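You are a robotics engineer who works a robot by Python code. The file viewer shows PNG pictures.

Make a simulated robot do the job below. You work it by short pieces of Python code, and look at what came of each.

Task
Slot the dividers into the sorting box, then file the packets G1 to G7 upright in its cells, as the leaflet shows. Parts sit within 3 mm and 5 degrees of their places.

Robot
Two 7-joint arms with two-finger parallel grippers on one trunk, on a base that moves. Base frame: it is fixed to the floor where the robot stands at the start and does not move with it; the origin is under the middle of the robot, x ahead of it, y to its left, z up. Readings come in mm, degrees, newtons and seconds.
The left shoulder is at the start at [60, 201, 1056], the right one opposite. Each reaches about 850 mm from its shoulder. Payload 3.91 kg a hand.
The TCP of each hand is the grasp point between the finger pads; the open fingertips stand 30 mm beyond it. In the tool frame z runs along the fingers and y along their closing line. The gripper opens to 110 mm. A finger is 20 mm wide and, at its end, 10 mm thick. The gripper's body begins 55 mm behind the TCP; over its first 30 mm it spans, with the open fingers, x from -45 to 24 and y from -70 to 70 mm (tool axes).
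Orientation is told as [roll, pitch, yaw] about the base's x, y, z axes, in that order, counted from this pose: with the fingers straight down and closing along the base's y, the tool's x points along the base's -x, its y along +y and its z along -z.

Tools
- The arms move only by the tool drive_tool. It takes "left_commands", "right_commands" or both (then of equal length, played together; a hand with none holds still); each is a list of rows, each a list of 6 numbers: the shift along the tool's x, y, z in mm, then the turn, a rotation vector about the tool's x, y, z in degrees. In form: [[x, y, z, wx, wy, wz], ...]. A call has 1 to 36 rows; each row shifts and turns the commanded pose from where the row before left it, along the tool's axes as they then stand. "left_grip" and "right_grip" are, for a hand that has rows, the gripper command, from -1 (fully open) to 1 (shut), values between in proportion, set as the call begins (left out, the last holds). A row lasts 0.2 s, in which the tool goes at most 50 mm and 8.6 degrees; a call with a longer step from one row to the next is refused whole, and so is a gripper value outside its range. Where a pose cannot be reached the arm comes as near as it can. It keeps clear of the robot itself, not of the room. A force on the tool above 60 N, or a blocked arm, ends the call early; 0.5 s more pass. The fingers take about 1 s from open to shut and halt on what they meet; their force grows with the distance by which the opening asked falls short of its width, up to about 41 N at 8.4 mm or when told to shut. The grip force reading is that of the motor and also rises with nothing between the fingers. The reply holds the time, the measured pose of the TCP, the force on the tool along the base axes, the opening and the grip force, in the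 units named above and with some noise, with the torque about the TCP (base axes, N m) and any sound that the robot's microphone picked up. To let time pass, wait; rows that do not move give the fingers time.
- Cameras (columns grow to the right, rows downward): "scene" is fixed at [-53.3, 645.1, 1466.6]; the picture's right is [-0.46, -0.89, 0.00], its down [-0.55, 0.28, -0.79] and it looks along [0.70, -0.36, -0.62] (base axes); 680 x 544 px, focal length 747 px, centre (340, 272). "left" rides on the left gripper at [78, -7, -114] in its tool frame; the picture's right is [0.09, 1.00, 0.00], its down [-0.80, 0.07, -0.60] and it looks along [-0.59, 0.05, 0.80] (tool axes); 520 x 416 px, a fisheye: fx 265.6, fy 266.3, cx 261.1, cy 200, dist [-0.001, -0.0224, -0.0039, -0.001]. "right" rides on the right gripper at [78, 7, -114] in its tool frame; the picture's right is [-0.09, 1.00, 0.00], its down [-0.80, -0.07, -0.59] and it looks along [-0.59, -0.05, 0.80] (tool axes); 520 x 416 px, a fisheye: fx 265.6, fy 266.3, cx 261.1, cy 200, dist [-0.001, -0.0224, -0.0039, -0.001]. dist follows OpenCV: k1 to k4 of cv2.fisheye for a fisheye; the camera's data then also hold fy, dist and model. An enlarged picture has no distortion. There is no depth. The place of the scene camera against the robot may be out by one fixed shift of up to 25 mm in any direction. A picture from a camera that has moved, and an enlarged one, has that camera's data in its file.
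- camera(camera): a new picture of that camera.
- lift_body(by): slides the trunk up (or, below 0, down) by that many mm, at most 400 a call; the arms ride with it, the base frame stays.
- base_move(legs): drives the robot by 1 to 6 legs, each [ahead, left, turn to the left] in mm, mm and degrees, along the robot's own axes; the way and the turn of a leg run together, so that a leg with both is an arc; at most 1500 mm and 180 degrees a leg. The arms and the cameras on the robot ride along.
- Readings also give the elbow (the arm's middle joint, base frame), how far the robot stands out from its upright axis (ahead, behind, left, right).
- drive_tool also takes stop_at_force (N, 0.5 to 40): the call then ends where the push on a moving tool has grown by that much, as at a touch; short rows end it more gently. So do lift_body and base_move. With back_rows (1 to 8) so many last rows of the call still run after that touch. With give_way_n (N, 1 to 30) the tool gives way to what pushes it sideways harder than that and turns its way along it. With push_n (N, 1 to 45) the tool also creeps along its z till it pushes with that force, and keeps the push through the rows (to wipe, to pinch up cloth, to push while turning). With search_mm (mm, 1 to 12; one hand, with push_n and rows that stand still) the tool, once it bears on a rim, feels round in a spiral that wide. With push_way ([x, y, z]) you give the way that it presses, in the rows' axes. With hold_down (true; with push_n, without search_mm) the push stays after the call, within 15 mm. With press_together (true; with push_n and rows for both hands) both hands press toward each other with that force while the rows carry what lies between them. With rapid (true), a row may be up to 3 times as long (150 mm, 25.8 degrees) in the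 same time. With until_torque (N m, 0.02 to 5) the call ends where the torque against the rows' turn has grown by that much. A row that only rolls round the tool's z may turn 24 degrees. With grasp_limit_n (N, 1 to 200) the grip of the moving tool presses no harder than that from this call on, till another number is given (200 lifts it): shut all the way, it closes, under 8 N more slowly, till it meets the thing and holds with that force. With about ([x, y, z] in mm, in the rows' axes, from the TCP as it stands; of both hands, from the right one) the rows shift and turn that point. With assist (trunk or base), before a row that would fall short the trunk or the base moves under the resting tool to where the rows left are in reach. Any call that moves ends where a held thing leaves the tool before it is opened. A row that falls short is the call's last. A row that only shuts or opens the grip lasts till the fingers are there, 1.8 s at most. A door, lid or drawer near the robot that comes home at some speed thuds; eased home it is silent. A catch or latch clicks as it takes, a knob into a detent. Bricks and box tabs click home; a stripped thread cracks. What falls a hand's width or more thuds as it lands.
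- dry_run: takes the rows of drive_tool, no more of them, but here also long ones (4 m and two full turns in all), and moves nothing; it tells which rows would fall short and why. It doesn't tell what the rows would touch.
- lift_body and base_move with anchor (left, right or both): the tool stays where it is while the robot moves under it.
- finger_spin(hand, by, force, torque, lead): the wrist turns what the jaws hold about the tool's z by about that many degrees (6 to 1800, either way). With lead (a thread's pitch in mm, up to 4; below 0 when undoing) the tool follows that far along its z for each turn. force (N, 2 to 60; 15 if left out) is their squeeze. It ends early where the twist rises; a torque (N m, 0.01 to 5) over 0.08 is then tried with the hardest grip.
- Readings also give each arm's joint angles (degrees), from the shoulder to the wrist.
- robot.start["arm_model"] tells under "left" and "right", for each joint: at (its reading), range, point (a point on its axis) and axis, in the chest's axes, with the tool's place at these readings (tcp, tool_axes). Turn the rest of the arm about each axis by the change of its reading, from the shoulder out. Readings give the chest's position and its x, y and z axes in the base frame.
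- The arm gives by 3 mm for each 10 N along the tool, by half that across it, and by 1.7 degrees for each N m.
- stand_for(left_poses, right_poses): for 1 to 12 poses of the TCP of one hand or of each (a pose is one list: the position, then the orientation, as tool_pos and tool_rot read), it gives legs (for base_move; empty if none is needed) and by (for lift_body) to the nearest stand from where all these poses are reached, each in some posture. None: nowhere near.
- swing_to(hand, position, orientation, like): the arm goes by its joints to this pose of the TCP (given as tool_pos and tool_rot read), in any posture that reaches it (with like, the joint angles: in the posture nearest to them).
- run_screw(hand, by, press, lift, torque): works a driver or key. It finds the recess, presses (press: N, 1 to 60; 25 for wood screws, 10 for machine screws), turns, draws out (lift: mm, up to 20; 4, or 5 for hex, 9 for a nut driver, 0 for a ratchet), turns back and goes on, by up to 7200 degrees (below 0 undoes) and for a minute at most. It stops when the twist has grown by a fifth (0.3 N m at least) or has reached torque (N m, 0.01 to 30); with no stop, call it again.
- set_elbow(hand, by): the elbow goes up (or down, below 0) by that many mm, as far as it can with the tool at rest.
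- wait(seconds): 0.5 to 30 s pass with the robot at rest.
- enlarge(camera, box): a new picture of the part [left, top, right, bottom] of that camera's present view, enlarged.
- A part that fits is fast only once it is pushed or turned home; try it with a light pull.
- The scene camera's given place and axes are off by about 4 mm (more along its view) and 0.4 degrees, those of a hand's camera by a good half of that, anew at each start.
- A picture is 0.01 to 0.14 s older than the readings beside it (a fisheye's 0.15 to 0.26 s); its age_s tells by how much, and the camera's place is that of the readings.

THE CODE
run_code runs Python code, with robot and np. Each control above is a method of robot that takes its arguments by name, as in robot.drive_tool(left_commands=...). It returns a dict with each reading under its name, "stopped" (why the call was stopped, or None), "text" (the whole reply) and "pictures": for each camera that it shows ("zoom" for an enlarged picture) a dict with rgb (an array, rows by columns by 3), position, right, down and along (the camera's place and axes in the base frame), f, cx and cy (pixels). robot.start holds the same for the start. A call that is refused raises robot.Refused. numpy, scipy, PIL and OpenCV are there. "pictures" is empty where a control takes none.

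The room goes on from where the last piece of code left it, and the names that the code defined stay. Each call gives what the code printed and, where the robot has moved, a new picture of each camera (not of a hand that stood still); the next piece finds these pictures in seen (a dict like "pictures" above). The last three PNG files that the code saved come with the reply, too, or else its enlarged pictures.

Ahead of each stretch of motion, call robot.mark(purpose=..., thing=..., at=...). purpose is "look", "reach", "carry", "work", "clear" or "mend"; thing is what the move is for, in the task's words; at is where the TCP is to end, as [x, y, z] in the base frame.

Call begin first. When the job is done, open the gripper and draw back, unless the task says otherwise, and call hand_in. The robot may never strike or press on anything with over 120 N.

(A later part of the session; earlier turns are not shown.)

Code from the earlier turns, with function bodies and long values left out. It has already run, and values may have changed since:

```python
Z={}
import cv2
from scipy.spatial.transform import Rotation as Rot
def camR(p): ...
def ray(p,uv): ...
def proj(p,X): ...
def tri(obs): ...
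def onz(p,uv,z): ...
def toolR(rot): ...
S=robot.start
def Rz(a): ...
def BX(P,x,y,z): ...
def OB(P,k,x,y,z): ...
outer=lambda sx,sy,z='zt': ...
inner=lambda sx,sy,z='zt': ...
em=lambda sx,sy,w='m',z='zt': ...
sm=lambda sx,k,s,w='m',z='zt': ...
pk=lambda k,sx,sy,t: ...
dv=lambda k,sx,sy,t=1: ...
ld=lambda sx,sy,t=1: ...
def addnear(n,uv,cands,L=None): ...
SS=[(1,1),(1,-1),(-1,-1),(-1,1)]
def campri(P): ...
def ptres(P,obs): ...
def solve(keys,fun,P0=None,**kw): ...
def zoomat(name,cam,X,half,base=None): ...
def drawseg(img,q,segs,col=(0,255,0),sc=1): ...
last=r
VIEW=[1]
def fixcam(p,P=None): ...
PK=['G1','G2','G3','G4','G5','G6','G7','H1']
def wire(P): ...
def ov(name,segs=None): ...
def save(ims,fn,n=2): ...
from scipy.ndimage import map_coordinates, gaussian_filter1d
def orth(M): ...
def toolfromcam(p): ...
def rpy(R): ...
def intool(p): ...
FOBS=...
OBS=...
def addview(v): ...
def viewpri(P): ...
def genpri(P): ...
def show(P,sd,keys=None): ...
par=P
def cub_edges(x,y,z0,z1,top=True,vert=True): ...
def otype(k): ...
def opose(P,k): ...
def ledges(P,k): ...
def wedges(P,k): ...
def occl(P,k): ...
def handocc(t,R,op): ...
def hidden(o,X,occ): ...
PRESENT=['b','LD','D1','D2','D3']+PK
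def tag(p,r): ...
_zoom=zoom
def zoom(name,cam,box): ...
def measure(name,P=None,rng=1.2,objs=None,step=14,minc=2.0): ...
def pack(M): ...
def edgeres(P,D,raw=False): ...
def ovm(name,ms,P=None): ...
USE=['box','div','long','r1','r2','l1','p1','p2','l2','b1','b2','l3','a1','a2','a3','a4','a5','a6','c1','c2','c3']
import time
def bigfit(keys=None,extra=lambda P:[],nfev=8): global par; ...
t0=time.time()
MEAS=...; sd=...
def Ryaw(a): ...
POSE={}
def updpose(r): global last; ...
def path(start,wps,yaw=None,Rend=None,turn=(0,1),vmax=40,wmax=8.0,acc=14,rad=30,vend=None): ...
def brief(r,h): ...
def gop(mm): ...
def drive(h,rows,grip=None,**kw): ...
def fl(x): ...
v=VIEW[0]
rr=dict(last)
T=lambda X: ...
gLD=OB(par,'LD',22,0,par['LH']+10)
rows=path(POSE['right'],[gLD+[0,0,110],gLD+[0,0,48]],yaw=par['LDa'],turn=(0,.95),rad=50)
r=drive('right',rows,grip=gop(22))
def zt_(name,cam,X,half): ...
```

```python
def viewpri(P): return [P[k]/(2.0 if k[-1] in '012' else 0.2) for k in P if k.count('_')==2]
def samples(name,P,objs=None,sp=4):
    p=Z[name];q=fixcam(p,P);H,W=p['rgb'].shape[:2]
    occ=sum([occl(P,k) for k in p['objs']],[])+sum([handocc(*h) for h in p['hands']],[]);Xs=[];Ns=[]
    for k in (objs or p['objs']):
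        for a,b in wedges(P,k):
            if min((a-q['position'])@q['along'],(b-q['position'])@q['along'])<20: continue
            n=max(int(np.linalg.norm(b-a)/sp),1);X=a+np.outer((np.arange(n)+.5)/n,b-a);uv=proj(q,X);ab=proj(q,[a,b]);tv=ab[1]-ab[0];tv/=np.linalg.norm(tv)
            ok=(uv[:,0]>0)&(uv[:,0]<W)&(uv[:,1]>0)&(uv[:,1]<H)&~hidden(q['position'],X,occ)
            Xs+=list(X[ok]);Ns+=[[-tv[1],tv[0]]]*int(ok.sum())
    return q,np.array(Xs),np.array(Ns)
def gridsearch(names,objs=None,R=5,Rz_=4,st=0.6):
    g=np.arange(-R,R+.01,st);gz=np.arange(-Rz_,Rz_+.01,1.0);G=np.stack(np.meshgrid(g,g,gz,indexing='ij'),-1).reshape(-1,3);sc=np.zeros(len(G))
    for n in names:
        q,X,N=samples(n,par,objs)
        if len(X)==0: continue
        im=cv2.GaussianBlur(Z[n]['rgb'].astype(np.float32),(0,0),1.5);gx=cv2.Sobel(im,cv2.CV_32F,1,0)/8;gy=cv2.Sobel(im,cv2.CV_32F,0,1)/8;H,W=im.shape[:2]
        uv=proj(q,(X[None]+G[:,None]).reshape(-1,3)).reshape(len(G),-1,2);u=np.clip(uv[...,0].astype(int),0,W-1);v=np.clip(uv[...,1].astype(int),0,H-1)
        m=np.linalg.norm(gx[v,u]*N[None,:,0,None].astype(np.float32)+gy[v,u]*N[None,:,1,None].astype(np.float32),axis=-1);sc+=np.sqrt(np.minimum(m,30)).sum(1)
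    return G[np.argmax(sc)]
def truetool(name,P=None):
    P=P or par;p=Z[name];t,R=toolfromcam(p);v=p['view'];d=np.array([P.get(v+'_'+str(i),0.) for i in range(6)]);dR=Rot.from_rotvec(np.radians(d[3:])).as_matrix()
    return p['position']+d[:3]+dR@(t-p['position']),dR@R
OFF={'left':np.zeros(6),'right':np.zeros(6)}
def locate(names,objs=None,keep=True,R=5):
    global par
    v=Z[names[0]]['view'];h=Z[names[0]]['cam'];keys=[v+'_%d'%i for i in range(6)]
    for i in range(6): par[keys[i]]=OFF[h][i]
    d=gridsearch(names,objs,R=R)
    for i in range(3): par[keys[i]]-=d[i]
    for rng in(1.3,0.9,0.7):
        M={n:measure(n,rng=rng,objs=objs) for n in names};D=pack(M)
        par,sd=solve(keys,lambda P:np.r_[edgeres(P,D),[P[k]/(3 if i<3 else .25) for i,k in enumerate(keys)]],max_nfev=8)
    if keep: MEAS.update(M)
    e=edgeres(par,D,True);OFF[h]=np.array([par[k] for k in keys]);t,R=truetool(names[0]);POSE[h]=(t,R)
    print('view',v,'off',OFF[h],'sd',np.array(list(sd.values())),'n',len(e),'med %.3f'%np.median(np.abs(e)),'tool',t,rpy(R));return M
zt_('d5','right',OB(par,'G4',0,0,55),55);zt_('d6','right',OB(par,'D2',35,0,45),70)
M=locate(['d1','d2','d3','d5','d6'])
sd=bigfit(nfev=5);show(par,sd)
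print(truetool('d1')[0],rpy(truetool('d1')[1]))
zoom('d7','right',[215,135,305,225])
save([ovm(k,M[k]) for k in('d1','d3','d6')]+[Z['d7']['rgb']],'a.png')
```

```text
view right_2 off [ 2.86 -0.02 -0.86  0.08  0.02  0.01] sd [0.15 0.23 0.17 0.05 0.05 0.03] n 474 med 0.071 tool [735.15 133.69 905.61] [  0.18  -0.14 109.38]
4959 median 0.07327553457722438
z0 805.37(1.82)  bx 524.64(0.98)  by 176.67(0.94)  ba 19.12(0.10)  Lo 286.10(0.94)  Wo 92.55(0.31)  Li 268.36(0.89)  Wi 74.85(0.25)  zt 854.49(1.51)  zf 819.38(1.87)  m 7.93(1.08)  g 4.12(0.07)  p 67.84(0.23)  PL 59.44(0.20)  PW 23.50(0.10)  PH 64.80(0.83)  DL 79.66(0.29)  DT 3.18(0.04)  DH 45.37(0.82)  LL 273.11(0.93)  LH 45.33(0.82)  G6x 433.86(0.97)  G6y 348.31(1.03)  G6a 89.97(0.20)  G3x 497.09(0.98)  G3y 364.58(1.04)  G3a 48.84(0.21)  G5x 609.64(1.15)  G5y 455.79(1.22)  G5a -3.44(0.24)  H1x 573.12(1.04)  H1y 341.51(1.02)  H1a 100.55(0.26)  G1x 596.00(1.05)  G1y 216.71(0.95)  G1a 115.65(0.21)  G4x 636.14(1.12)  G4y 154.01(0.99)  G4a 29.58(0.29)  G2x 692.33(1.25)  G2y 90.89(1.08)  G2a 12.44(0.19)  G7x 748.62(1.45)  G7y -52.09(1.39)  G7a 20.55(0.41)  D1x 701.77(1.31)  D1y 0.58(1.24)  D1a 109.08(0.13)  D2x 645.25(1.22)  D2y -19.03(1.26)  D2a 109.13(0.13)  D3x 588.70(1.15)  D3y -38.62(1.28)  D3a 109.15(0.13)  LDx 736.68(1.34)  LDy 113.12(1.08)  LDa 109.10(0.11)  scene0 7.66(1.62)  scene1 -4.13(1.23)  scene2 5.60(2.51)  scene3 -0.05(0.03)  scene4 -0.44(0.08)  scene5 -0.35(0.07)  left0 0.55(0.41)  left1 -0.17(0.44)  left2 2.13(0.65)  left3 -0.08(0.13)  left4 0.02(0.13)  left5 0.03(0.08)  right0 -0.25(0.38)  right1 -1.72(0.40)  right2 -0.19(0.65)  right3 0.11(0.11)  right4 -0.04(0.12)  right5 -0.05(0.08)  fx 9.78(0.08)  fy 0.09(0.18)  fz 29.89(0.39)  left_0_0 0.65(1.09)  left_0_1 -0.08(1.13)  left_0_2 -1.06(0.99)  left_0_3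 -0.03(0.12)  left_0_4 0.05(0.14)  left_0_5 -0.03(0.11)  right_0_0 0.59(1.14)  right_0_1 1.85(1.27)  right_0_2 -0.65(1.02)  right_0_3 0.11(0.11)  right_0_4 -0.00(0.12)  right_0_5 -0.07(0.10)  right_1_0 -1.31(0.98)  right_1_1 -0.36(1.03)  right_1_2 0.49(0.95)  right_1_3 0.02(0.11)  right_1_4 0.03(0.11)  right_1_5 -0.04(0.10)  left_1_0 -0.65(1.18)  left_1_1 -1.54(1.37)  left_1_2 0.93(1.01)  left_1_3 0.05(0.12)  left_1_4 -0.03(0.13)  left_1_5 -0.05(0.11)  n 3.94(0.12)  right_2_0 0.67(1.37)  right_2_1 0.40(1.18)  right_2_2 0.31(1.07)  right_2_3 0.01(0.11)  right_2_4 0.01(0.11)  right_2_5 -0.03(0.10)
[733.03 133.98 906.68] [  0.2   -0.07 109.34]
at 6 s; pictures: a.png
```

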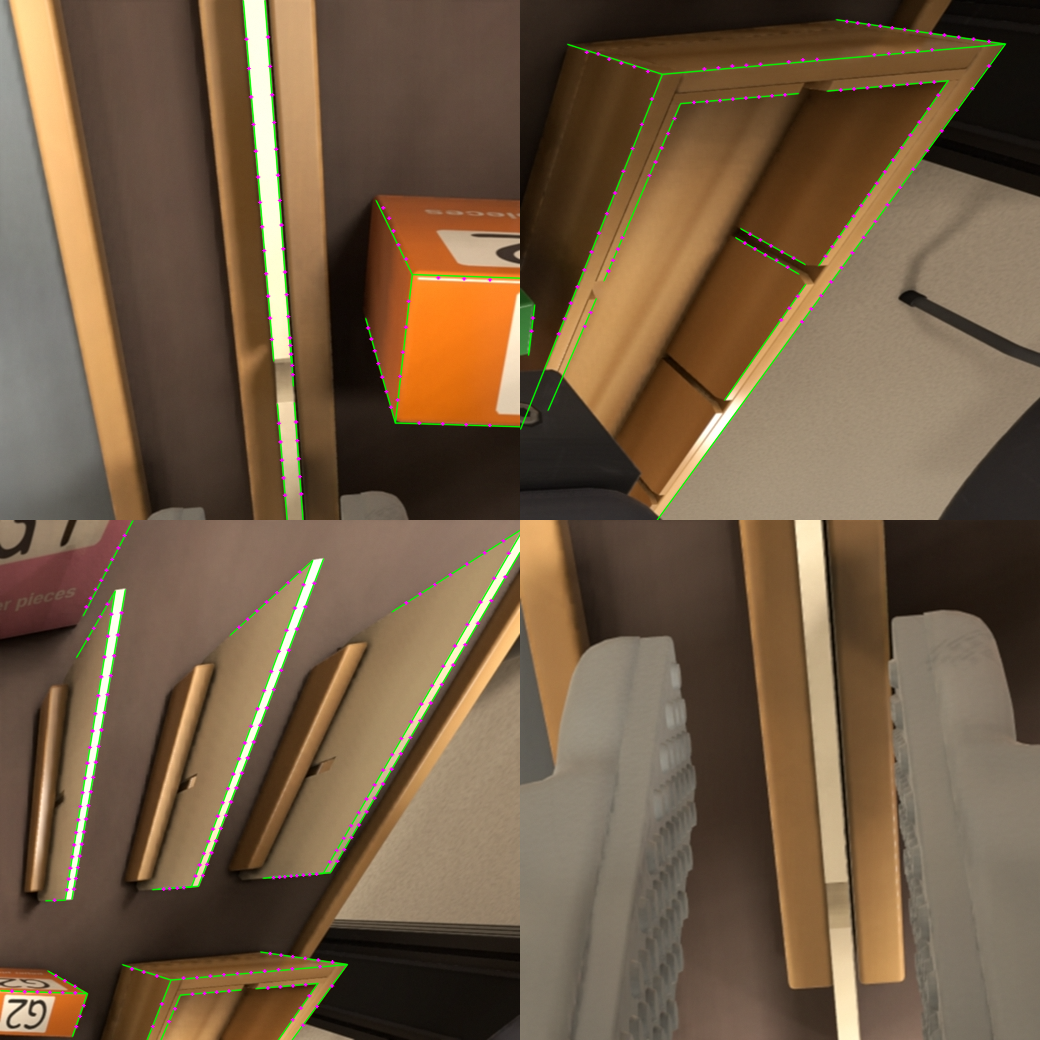

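```python
Z['Td7']=intool(Z['d7'])
FOBS+=[('Td7',(152,117),lambda P:np.array([P['fx'],-(11.05+P['fy']),P['fz']])),('Td7',(372,98),lambda P:np.array([P['fx'],(11.05+P['fy']),P['fz']]))]
print(ptres(par,FOBS[-2:]))
def genpri(P): return [(P['fx']-10)/0.3,P['fy']/0.2,(P['fz']-30)/0.4,(P['p']-68)/0.08,(P['LL']-274)/0.3]
sd=bigfit(nfev=5);show(par,sd,['z0','zt','bx','by','ba','p','LDx','LDy','LDa']+['right%d'%i for i in range(6)])
POSE['right']=truetool('d1');OFF['right']=np.array([par['right_2_%d'%i] for i in range(6)])
gLD=OB(par,'LD',22,0,par['LH']+10);print(POSE['right'][0],gLD,OFF['right'])
def updpose(r):
    global last
    last=r;VIEW[0]+=1
    for h in('left','right'):
        p=robot.camera(camera=h)['pictures'][h];p['cam']=h;t2,R2=toolfromcam(p)
        t=(np.array(r[h+'_tool_pos'])+t2)/2;R=orth(toolR(r[h+'_tool_rot'])+R2)
        POSE[h]=(t+OFF[h][:3],R)
rows=path(POSE['right'],[gLD+[0,0,30],gLD],yaw=par['LDa'],vmax=16,acc=8,rad=10)
r=drive('right',rows)
zt_('e1','right',OB(par,'LD',-15,0,45),60);zt_('e2','right',OB(par,'G2',-10,0,65),70);zt_('e3','right',OB(par,'G4',0,0,55),55);zt_('e4','scene',gLD+[0,0,-10],50);zt_('e5','right',BX(par,0,-70,853),55)
M=locate(['e1','e2','e3','e5'],R=3)
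print('err',T(POSE['right'][0]-gLD))
save([ovm(k,M[k]) for k in('e1','e2','e3')]+[Z['e4']['rgb']],'a.png')
```

```text
[[ 0.02  0.5   0.07]
 [-0.09 -0.48 -0.03]]
4959 median 0.07312408656050358
z0 805.09(1.37)  zt 854.33(1.10)  bx 524.51(0.95)  by 176.42(0.93)  ba 19.12(0.10)  p 68.01(0.06)  LDx 737.11(1.01)  LDy 112.68(1.02)  LDa 109.10(0.10)  right0 -0.25(0.35)  right1 -1.65(0.39)  right2 -0.98(0.57)  right3 0.11(0.11)  right4 -0.04(0.11)  right5 -0.05(0.08)
[733.39 133.8  906.28] [729.91 133.47 860.54] [ 1.01  0.22 -0.08  0.01  0.   -0.04]
t 8.3 right [726.2, 133.9, 859.9] [-0.4, -0.1, 108.8] F [-0.2, -0.5, -0.6] T [0.03, -0.02, -0.01] open 22.1 0.1 stopped: None {"right joints allow a turn about the tool's z of": [270.0, -120.0]}
view right_3 off [ 3.34 -0.31 -0.82 -0.   -0.08 -0.16] sd [0.13 0.27 0.2  0.11 0.05 0.04] n 212 med 0.088 tool [729.13 133.06 860.98] [ -0.53  -0.02 108.72]
err [-0.87 -0.13  0.44]
at 8 s; pictures: scene, right, a.png
```

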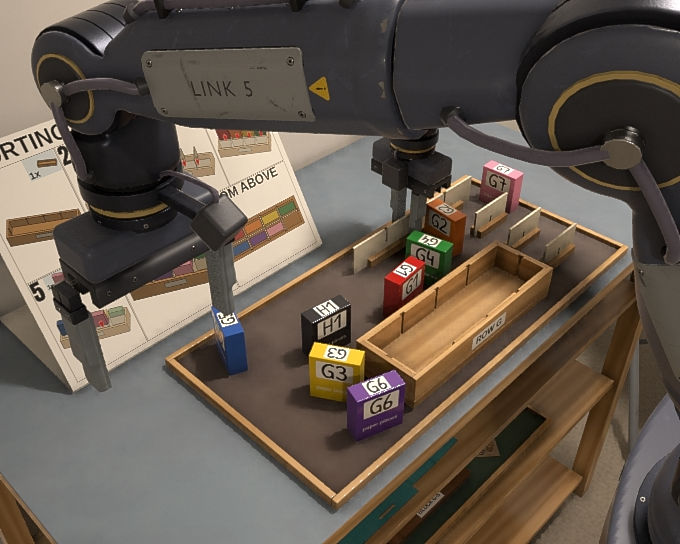

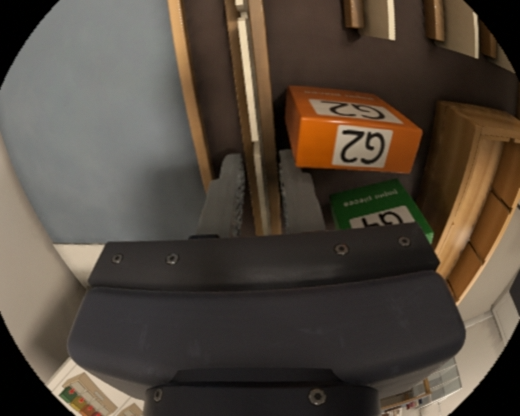

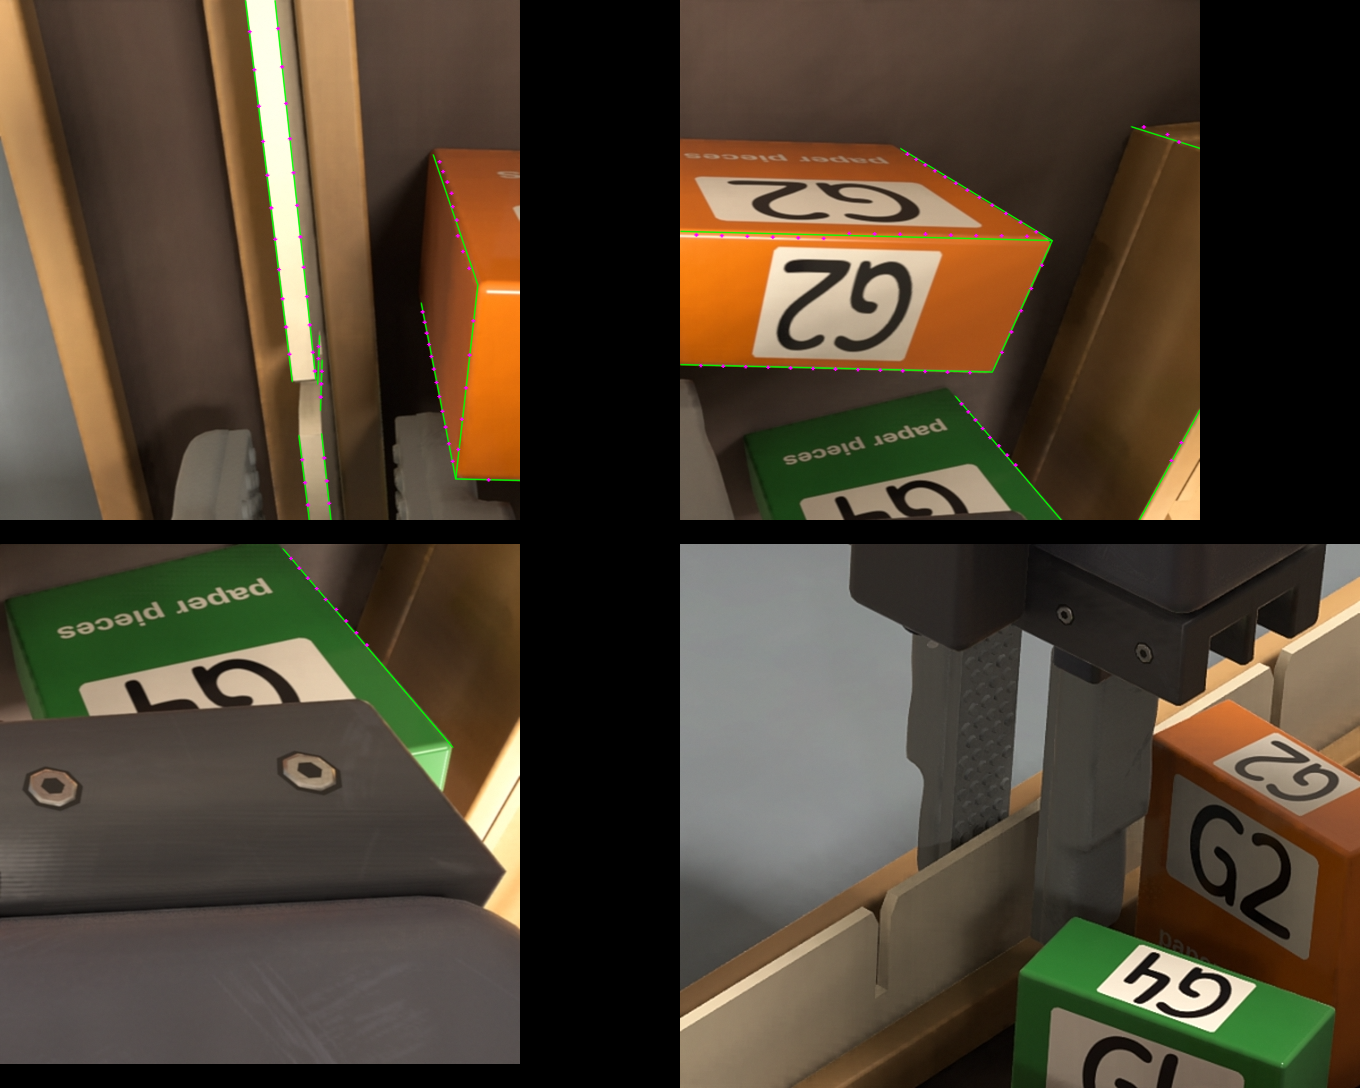

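```python
def step(h,pos,R=None,gain=1.):
    t,R0=POSE[h];w=np.zeros(3) if R is None else np.degrees(Rot.from_matrix(R0.T@R).as_rotvec())*gain
    return [float(a) for a in np.r_[R0.T@(np.array(pos)-t),w]]
Z0=[0.]*6
r=drive('right',[step('right',gLD,Ryaw(par['LDa']),.6),Z0,Z0,Z0],grip=1)
zt_('g1','right',OB(par,'LD',-15,0,45),70);zt_('g2','right',OB(par,'G2',-10,0,65),70);zt_('g3','right',OB(par,'D2',35,0,45),70);zt_('g4','scene',gLD+[0,0,-10],70);zt_('g5','right',BX(par,0,-70,853),55);zoom('g6','right',[215,135,305,225])
M=locate(['g1','g2','g3','g5'],R=3,objs=[k for k in PRESENT if k!='LD'])
print('err',T(POSE['right'][0]-gLD))
save([ov('g1'),ovm('g3',M['g3']),ov('g6'),ov('g4')],'a.png')
```

```text
t 9.2 right [727.6, 133.5, 859.9] [0.3, 0.0, 109.3] F [0.3, -0.1, -0.1] T [0.04, 0.01, 0.0] open 1.4 41.2 stopped: None {'left_mean force': [0.05, -0.13, -0.01], 'right_mean force': [-0.09, -0.6, 0.27], "right joints allow a turn about the tool's z of": [270.0, -120.0]}
view right_4 off [ 1.07  0.47 -0.17 -0.02 -0.02 -0.12] sd [0.11 0.2  0.2  0.06 0.05 0.03] n 323 med 0.068 tool [730.04 133.11 861.16] [  0.29   0.1  109.22]
err [ 0.   -0.38  0.62]
at 9 s; pictures: scene, right, a.png
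```

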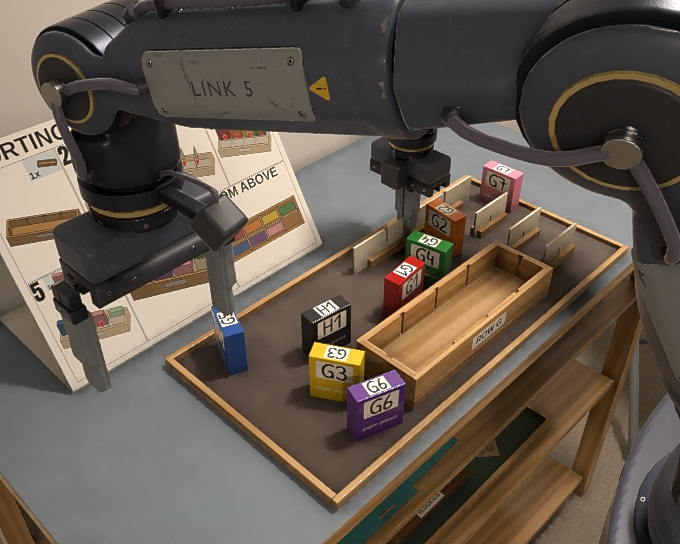

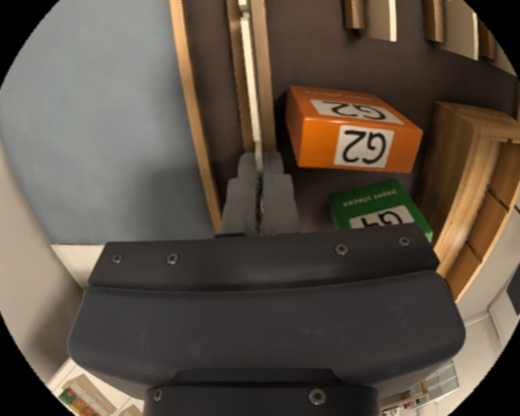

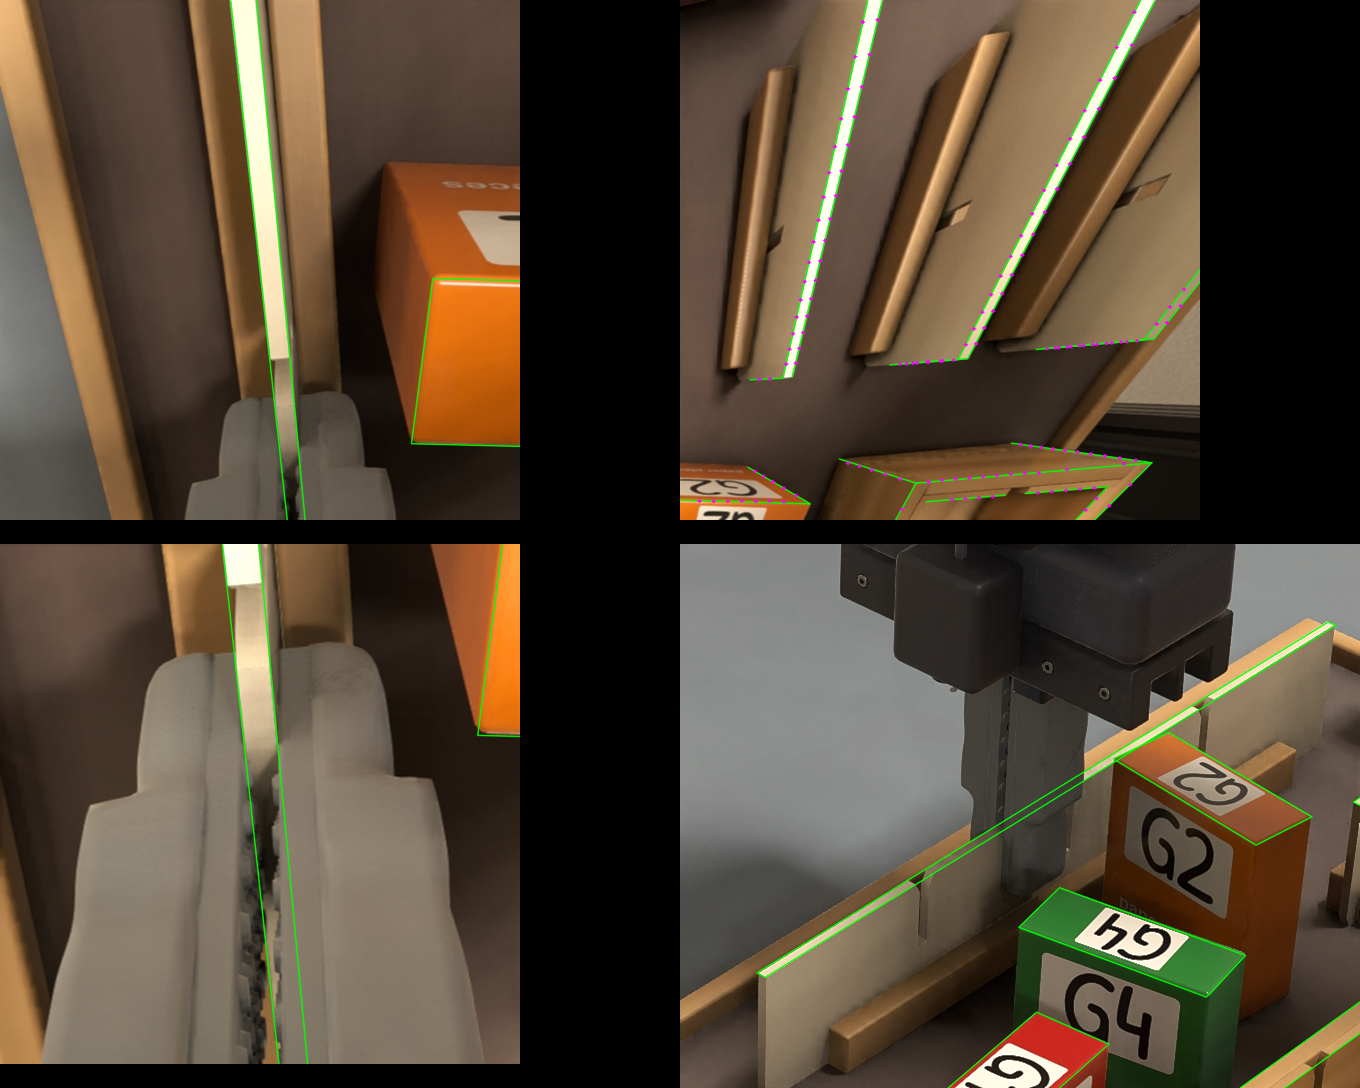

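```python
HELD={}
def grab(h,k):
    t,R=POSE[h];to,Ro=opose(par,k);HELD[h]=(k,R.T@(to-t),R.T@Ro);print('in hand',HELD[h][1],rpy(HELD[h][2]))
    PRESENT.remove(k)
def toolfor(h,pos,Ro):
    k,a,A=HELD[h];R=Ro@A.T;return np.array(pos)-R@a,R
def heldpose(h):
    k,a,A=HELD[h];t,R=POSE[h];return t+R@a,R@A
def setobj(k,t,R):
    par[k+'x'],par[k+'y'],par[k+'z']=map(float,t);e=Rot.from_matrix(R).as_euler('xyz',degrees=True);par[k+'r'],par[k+'p'],par[k+'a']=map(float,e)
grab('right','LD')
tS,RS=toolfor('right',BX(par,0,0,par['zf']),Rz(par['ba']+90));print(tS,rpy(RS))
hov=tS+[0,0,par['zt']-par['zf']+8]
t=POSE['right'][0]
rows=path(POSE['right'],[t+[0,0,100],[hov[0],hov[1],t[2]+95],hov],yaw=par['ba']+90,vmax=32,acc=9,rad=[(30,45),(50,30)])
robot.mark(purpose='carry',thing='long divider',at=fl(tS))
r=drive('right',rows)
zoom('h1','right',[170,10,350,190]);zoom('h2','right',[160,100,260,200]);zoom('h3','right',[270,90,370,190]);zoom('h4','right',[60,90,200,230]);zt_('h5','scene',BX(par,0,120,862),55);zt_('h6','scene',BX(par,0,-120,862),55);zt_('h7','left',BX(par,0,120,862),45)
M=locate(['h1','h2','h3','h4'])
setobj('Lh',*heldpose('right'))
print('err',T(POSE['right'][0]-hov))
W=list(wedges(par,'Lh'))
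save([ovm('h1',M['h1']),ov('h7',W),ov('h5',W),ov('h6',W)],'a.png')
```

```text
in hand [21.52 -0.23 56.11] [ 0.29 -0.1   0.11]
[517.43 196.85 875.2 ] [  0.29   0.1  109.23]
t 12.4 right [514.8, 197.4, 918.5] [-0.1, -0.2, 109.2] F [-0.5, -0.5, 0.4] T [0.03, 0.03, 0.0] open 1.4 40.8 stopped: None {"right joints allow a turn about the tool's z of": [270.0, -160.0]}
view right_5 off [ 0.15 -0.13  1.87  0.03  0.04 -0.03] sd [0.39 0.48 0.2  0.14 0.12 0.03] n 400 med 0.039 tool [515.65 196.73 920.5 ] [ -0.23  -0.15 109.2 ]
err [-1.73  0.47  2.1 ]
at 12 s; pictures: scene, right, a.png
```

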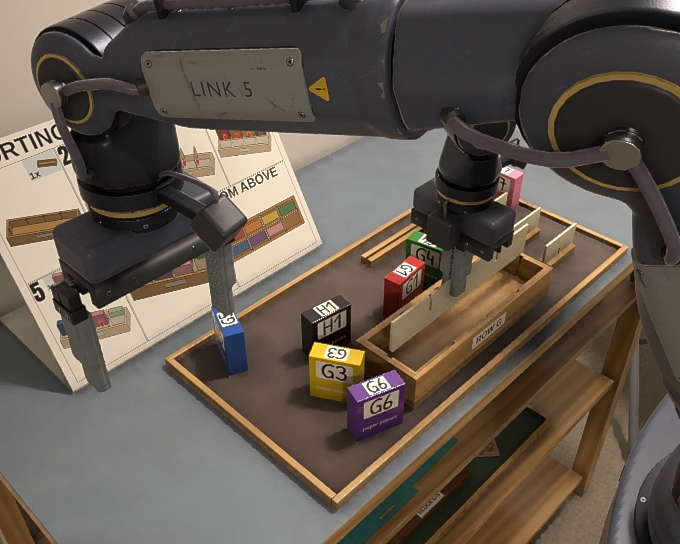

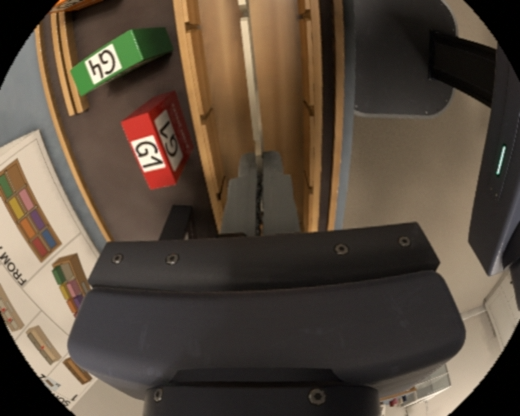

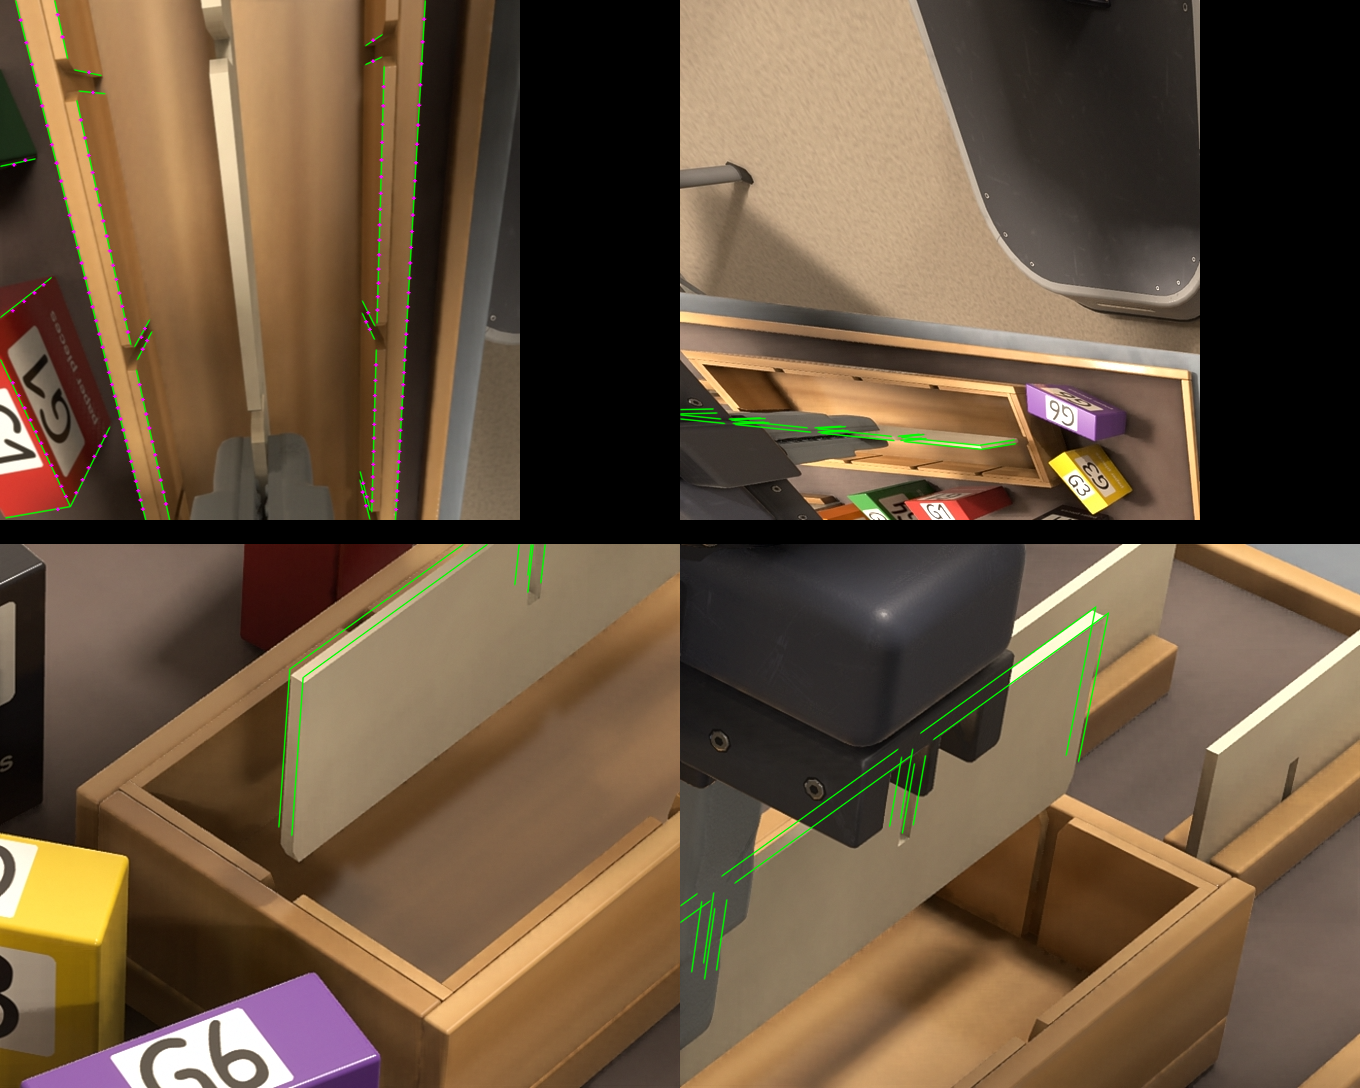

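```python
def fitheld(h,k,names,own,sig=(0.7,0.4,0.7,0.5,0.5,0.3)):
    global par
    setobj(k,*heldpose(h));_,a,A=HELD[h]
    for n in names:
        if k not in Z[n]['objs']: Z[n]['objs'].append(k)
    vs=sorted(set(Z[n]['view'] for n in names if Z[n]['cam']!='scene'))
    for v in vs: addview(v)
    vk=[v+'_%d'%i for v in vs for i in range(6)];keys=[k+c for c in 'xyzrpa']+vk
    def inh(P):
        t,R=truetool(own,P);to,Ro=opose(P,k);return np.r_[R.T@(to-t)-a,np.degrees(Rot.from_matrix(R.T@Ro@A.T).as_rotvec())]
    for rng in(1.3,0.9,0.7):
        M={n:measure(n,rng=rng) for n in names};D=pack(M)
        par,sd=solve(keys,lambda P:np.r_[edgeres(P,D),[P[q]/(3 if q[-1] in '012' else .15) for q in vk],inh(P)/np.array(sig)],max_nfev=8)
    print('inhand change',inh(par),'sd',np.array([sd[k+c] for c in 'xyzrpa']))
    POSE[h]=truetool(own);t,R=POSE[h];to,Ro=opose(par,k);HELD[h]=(HELD[h][0],R.T@(to-t),R.T@Ro)
    rel(k);return M
def rel(k):
    to,Ro=opose(par,k);print(k,'in box frame',T(to-BX(par,0,0,par['zf'])),'rot',Rot.from_matrix(Rz(-par['ba'])@Ro).as_euler('xyz',degrees=True))
zoom('h7','left',[45,70,105,130])
locate(['h7'],keep=False)
for n in('h1','h2','h3','h4'): MEAS.pop(n)
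M=fitheld('right','Lh',['h1','h2','h3','h4','h5','h6','h7'],'h1')
to,Ro=opose(par,'Lh')
for s in(1,-1): print(T(to+Ro@[s*137,0,0]-BX(par,0,0,par['zt'])))
save([ovm(k,M[k]) for k in('h1','h7','h5','h6')],'a.png')
```

```text
view left_5 off [-0.05 -0.7  -0.49  0.03 -0.09 -0.06] sd [0.64 0.69 0.77 0.11 0.11 0.04] n 274 med 0.067 tool [ 404.    565.07 1078.28] [-0.17  0.   19.3 ]
inhand change [-0.19  0.15  0.47 -0.33  0.16 -0.28] sd [0.21 0.23 0.5  0.25 0.25 0.06]
Lh in box frame [-1.38  0.91 44.72] rot [-0.19 -0.07 90.25]
[ -1.98 137.91   9.68]
[  -0.78 -136.09    9.36]
at 12 s; pictures: a.png
```

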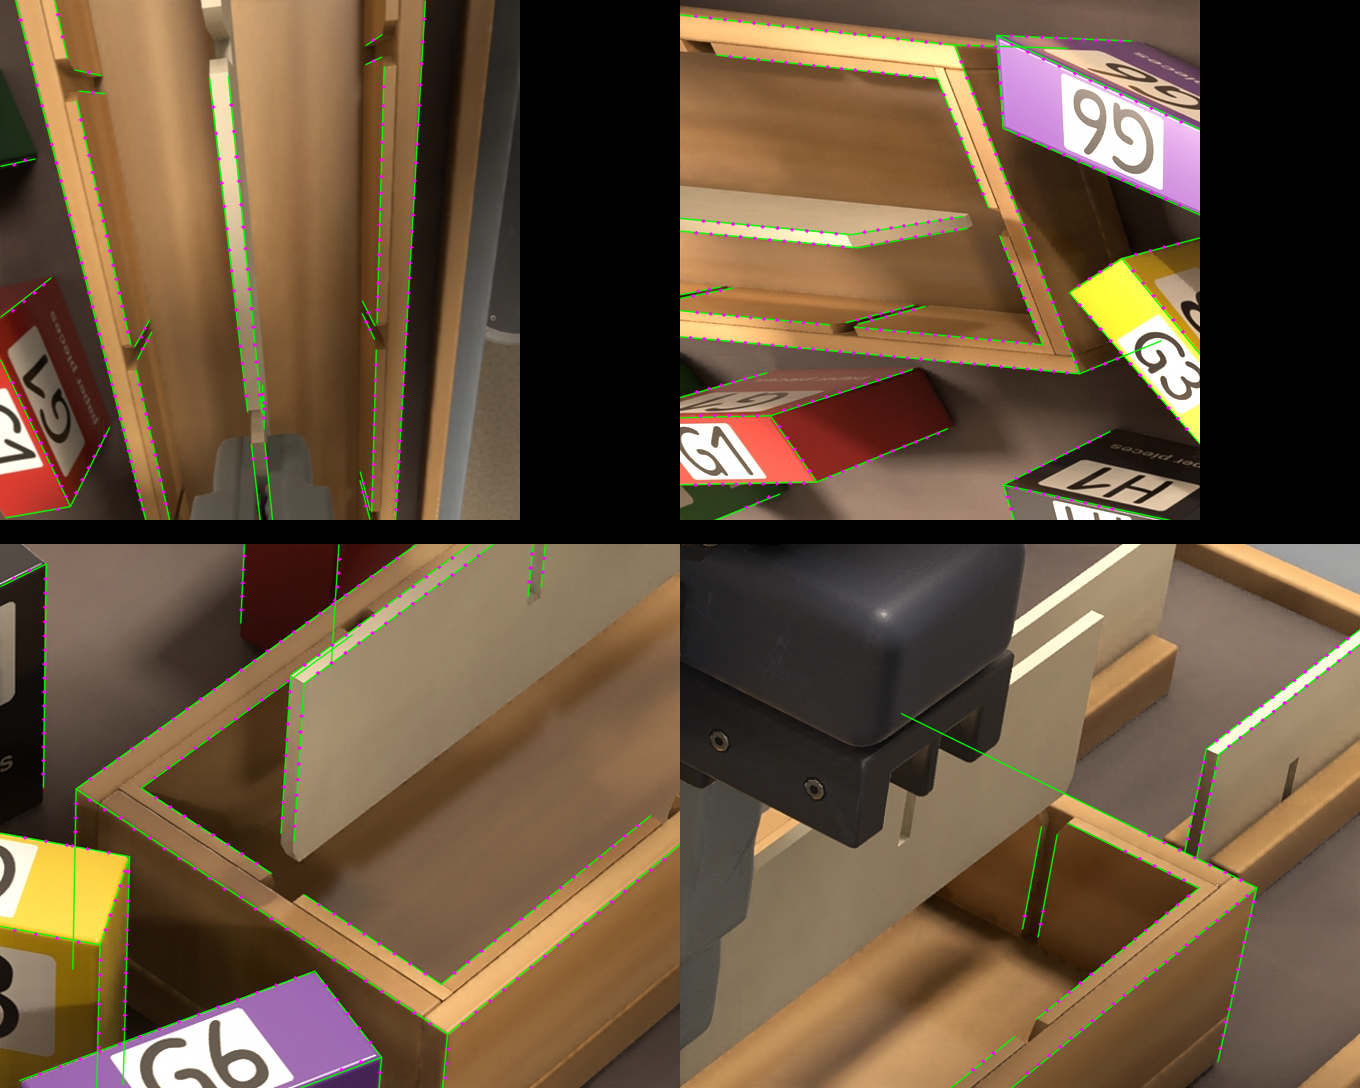

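```python
def descend(h,target,R,dzs,nfix=2,gain=.7):
    t,R0=POSE[h];rows=[];w=Rot.from_matrix(R0.T@R).as_rotvec()*gain;pc,Rc=t.copy(),R0;z=t[2]
    for i,dz in enumerate(dzs):
        f=min(1,(i+1)/nfix);z-=dz;x=np.r_[t[:2]+(target[:2]-t[:2])*f,z];Rn=R0@Rot.from_rotvec(w*f).as_matrix()
        rows.append([float(a) for a in np.r_[Rc.T@(x-pc),np.degrees(Rot.from_matrix(Rc.T@Rn).as_rotvec())]]);pc,Rc=x,Rn
    return rows
tS,RS=toolfor('right',BX(par,0,0,par['zf']),Rz(par['ba']+90));D_=POSE['right'][0][2]-tS[2];print(tS,rpy(RS),D_)
dzs=[2,3,2.5,2.5,2.5,3.5,5,5,5,5,4,2.5,1.7,1.5]
r=drive('right',descend('right',tS,RS,dzs),stop_at_force=6)
def shotsLD(s):
    zoom(s+'1','right',[170,10,350,190]);zoom(s+'2','right',[160,100,260,200]);zoom(s+'3','right',[270,90,370,190]);zoom(s+'4','right',[50,90,190,230]);zt_(s+'5','scene',BX(par,0,120,852),55);zt_(s+'6','scene',BX(par,0,-120,852),55);zoom(s+'7','left',[45,70,105,130])
shotsLD('i')
save([ov(k,wedges(par,'b')) for k in('i1','i7','i5','i6')],'a.png')
```

```text
[517.49 196.5  875.73] [ -0.04  -0.06 108.95] 44.74275478930576
t 15.3 right [516.6, 197.1, 874.7] [-0.1, 0.0, 108.9] F [0.0, 0.9, 4.0] T [-0.1, 0.02, 0.13] open 1.4 41.4 stopped: None {"right joints allow a turn about the tool's z of": [270.0, -160.0]}
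at 15 s; pictures: scene, right, a.png
```

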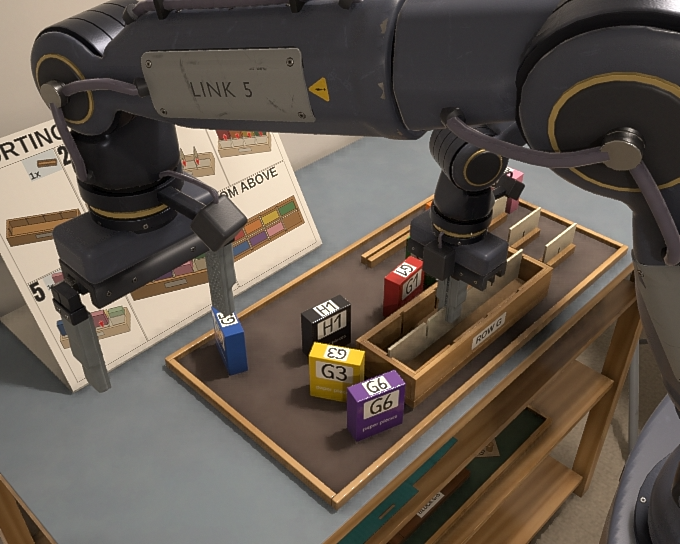

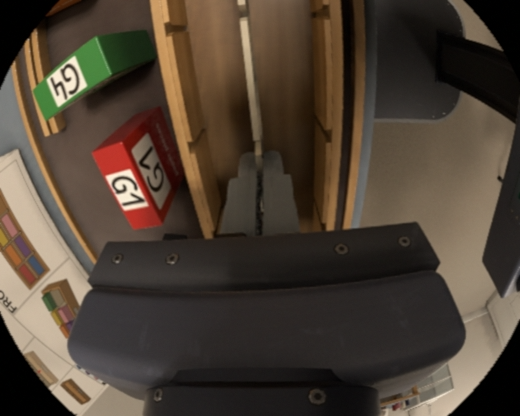

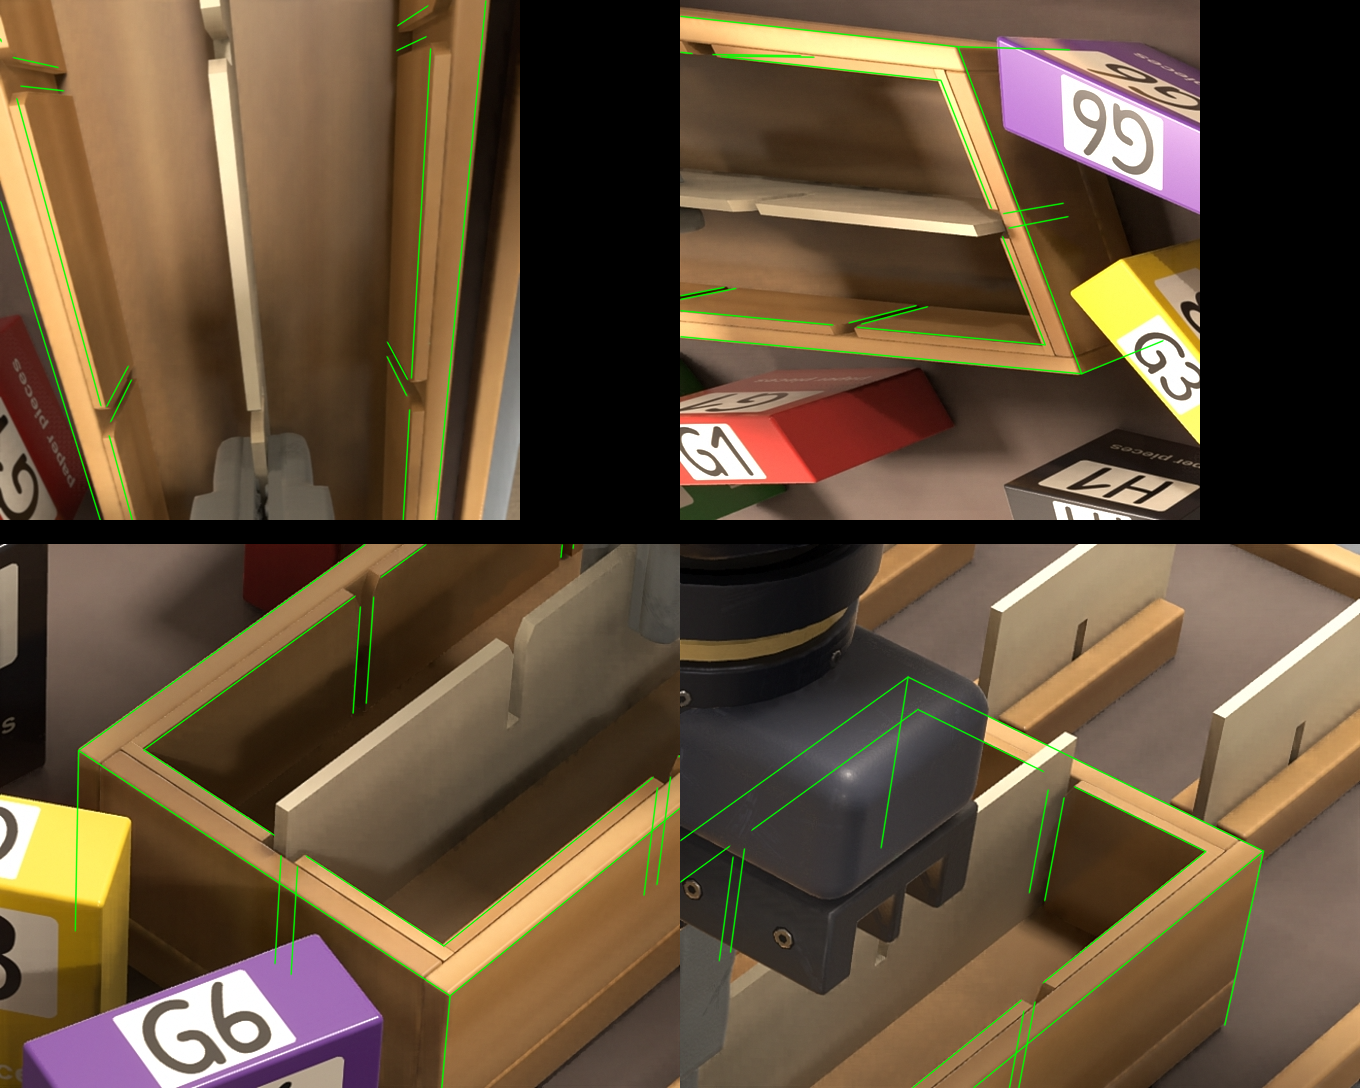

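```python
locate(['i1','i2','i3','i4'],keep=False);locate(['i7'],keep=False)
M=fitheld('right','Lb',['i1','i2','i3','i4','i5','i6','i7'],'i1')
assert par['Lbz']-par['zf']<1.5
PRESENT.append('Lb');HELD.pop('right')
robot.mark(purpose='clear',thing='long divider',at=fl(POSE['right'][0]+[0,0,55]))
t,R=POSE['right']
r=drive('right',[Z0],grip=gop(20))
POSE['right']=(t,POSE['right'][1])
def dgrasp(k): return OB(par,k,19.5,0,par['DH']+14)
g=dgrasp('D3')
rows=path(POSE['right'],[t+[0,0,58],[g[0],g[1],t[2]+58],g+[0,0,27]],yaw=par['D3a'],vmax=36,acc=11,rad=[(28,45),(45,25)])
robot.mark(purpose='reach',thing='cross divider',at=fl(g))
r=drive('right',rows)
zoom('j1','right',[190,40,330,180]);zoom('j2','right',[90,40,230,180]);zoom('j3','right',[280,100,420,240]);zoom('j4','right',[90,110,220,240])
M=locate(['j1','j2','j3','j4'])
print('err',T(POSE['right'][0]-g))
save([ovm(k,M[k]) for k in M],'a.png')
```

```text
view right_6 off [ 1.24 -0.74  0.63  0.07  0.04  0.01] sd [0.37 0.36 0.16 0.13 0.14 0.04] n 325 med 0.047 tool [518.17 196.68 875.59] [ -0.    -0.04 108.84]
view left_6 off [-0.25 -0.51 -0.56  0.1   0.01  0.03] sd [0.68 0.7  0.8  0.12 0.12 0.04] n 272 med 0.073 tool [ 403.35  564.92 1079.26] [-0.06 -0.02 19.32]
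inhand change [-0.1   0.16 -0.39 -0.23 -0.23 -0.12] sd [0.23 0.21 0.27 0.3  0.18 0.05]
Lb in box frame [0.47 0.03 0.25] rot [ 0.26 -0.2  90.  ]
t 17.1 right [516.3, 196.8, 874.3] [0.2, 0.1, 108.9] F [-0.5, -0.5, -0.1] T [-0.05, -0.02, -0.01] open 19.9 0.0 stopped: None {'left_mean force': [0.16, 0.04, -0.14], 'right_mean force': [-0.34, -0.22, -0.22], "right joints allow a turn about the tool's z of": [270.0, -160.0]}
t 20.0 right [581.7, -21.6, 886.7] [-0.2, -0.2, 109.1] F [0.4, -0.4, 0.6] T [0.02, 0.03, 0.01] open 19.9 0.1 stopped: None {"right joints allow a turn about the tool's z of": [310.0, -130.0]}
view right_8 off [ 0.83 -0.35  1.37 -0.3   0.2  -0.12] sd [0.35 0.46 0.31 0.15 0.12 0.05] n 216 med 0.042 tool [583.69 -23.12 887.75] [  0.04  -0.06 108.89]
err [ 0.6  -2.43 23.17]
at 20 s; pictures: scene, right, a.png
```

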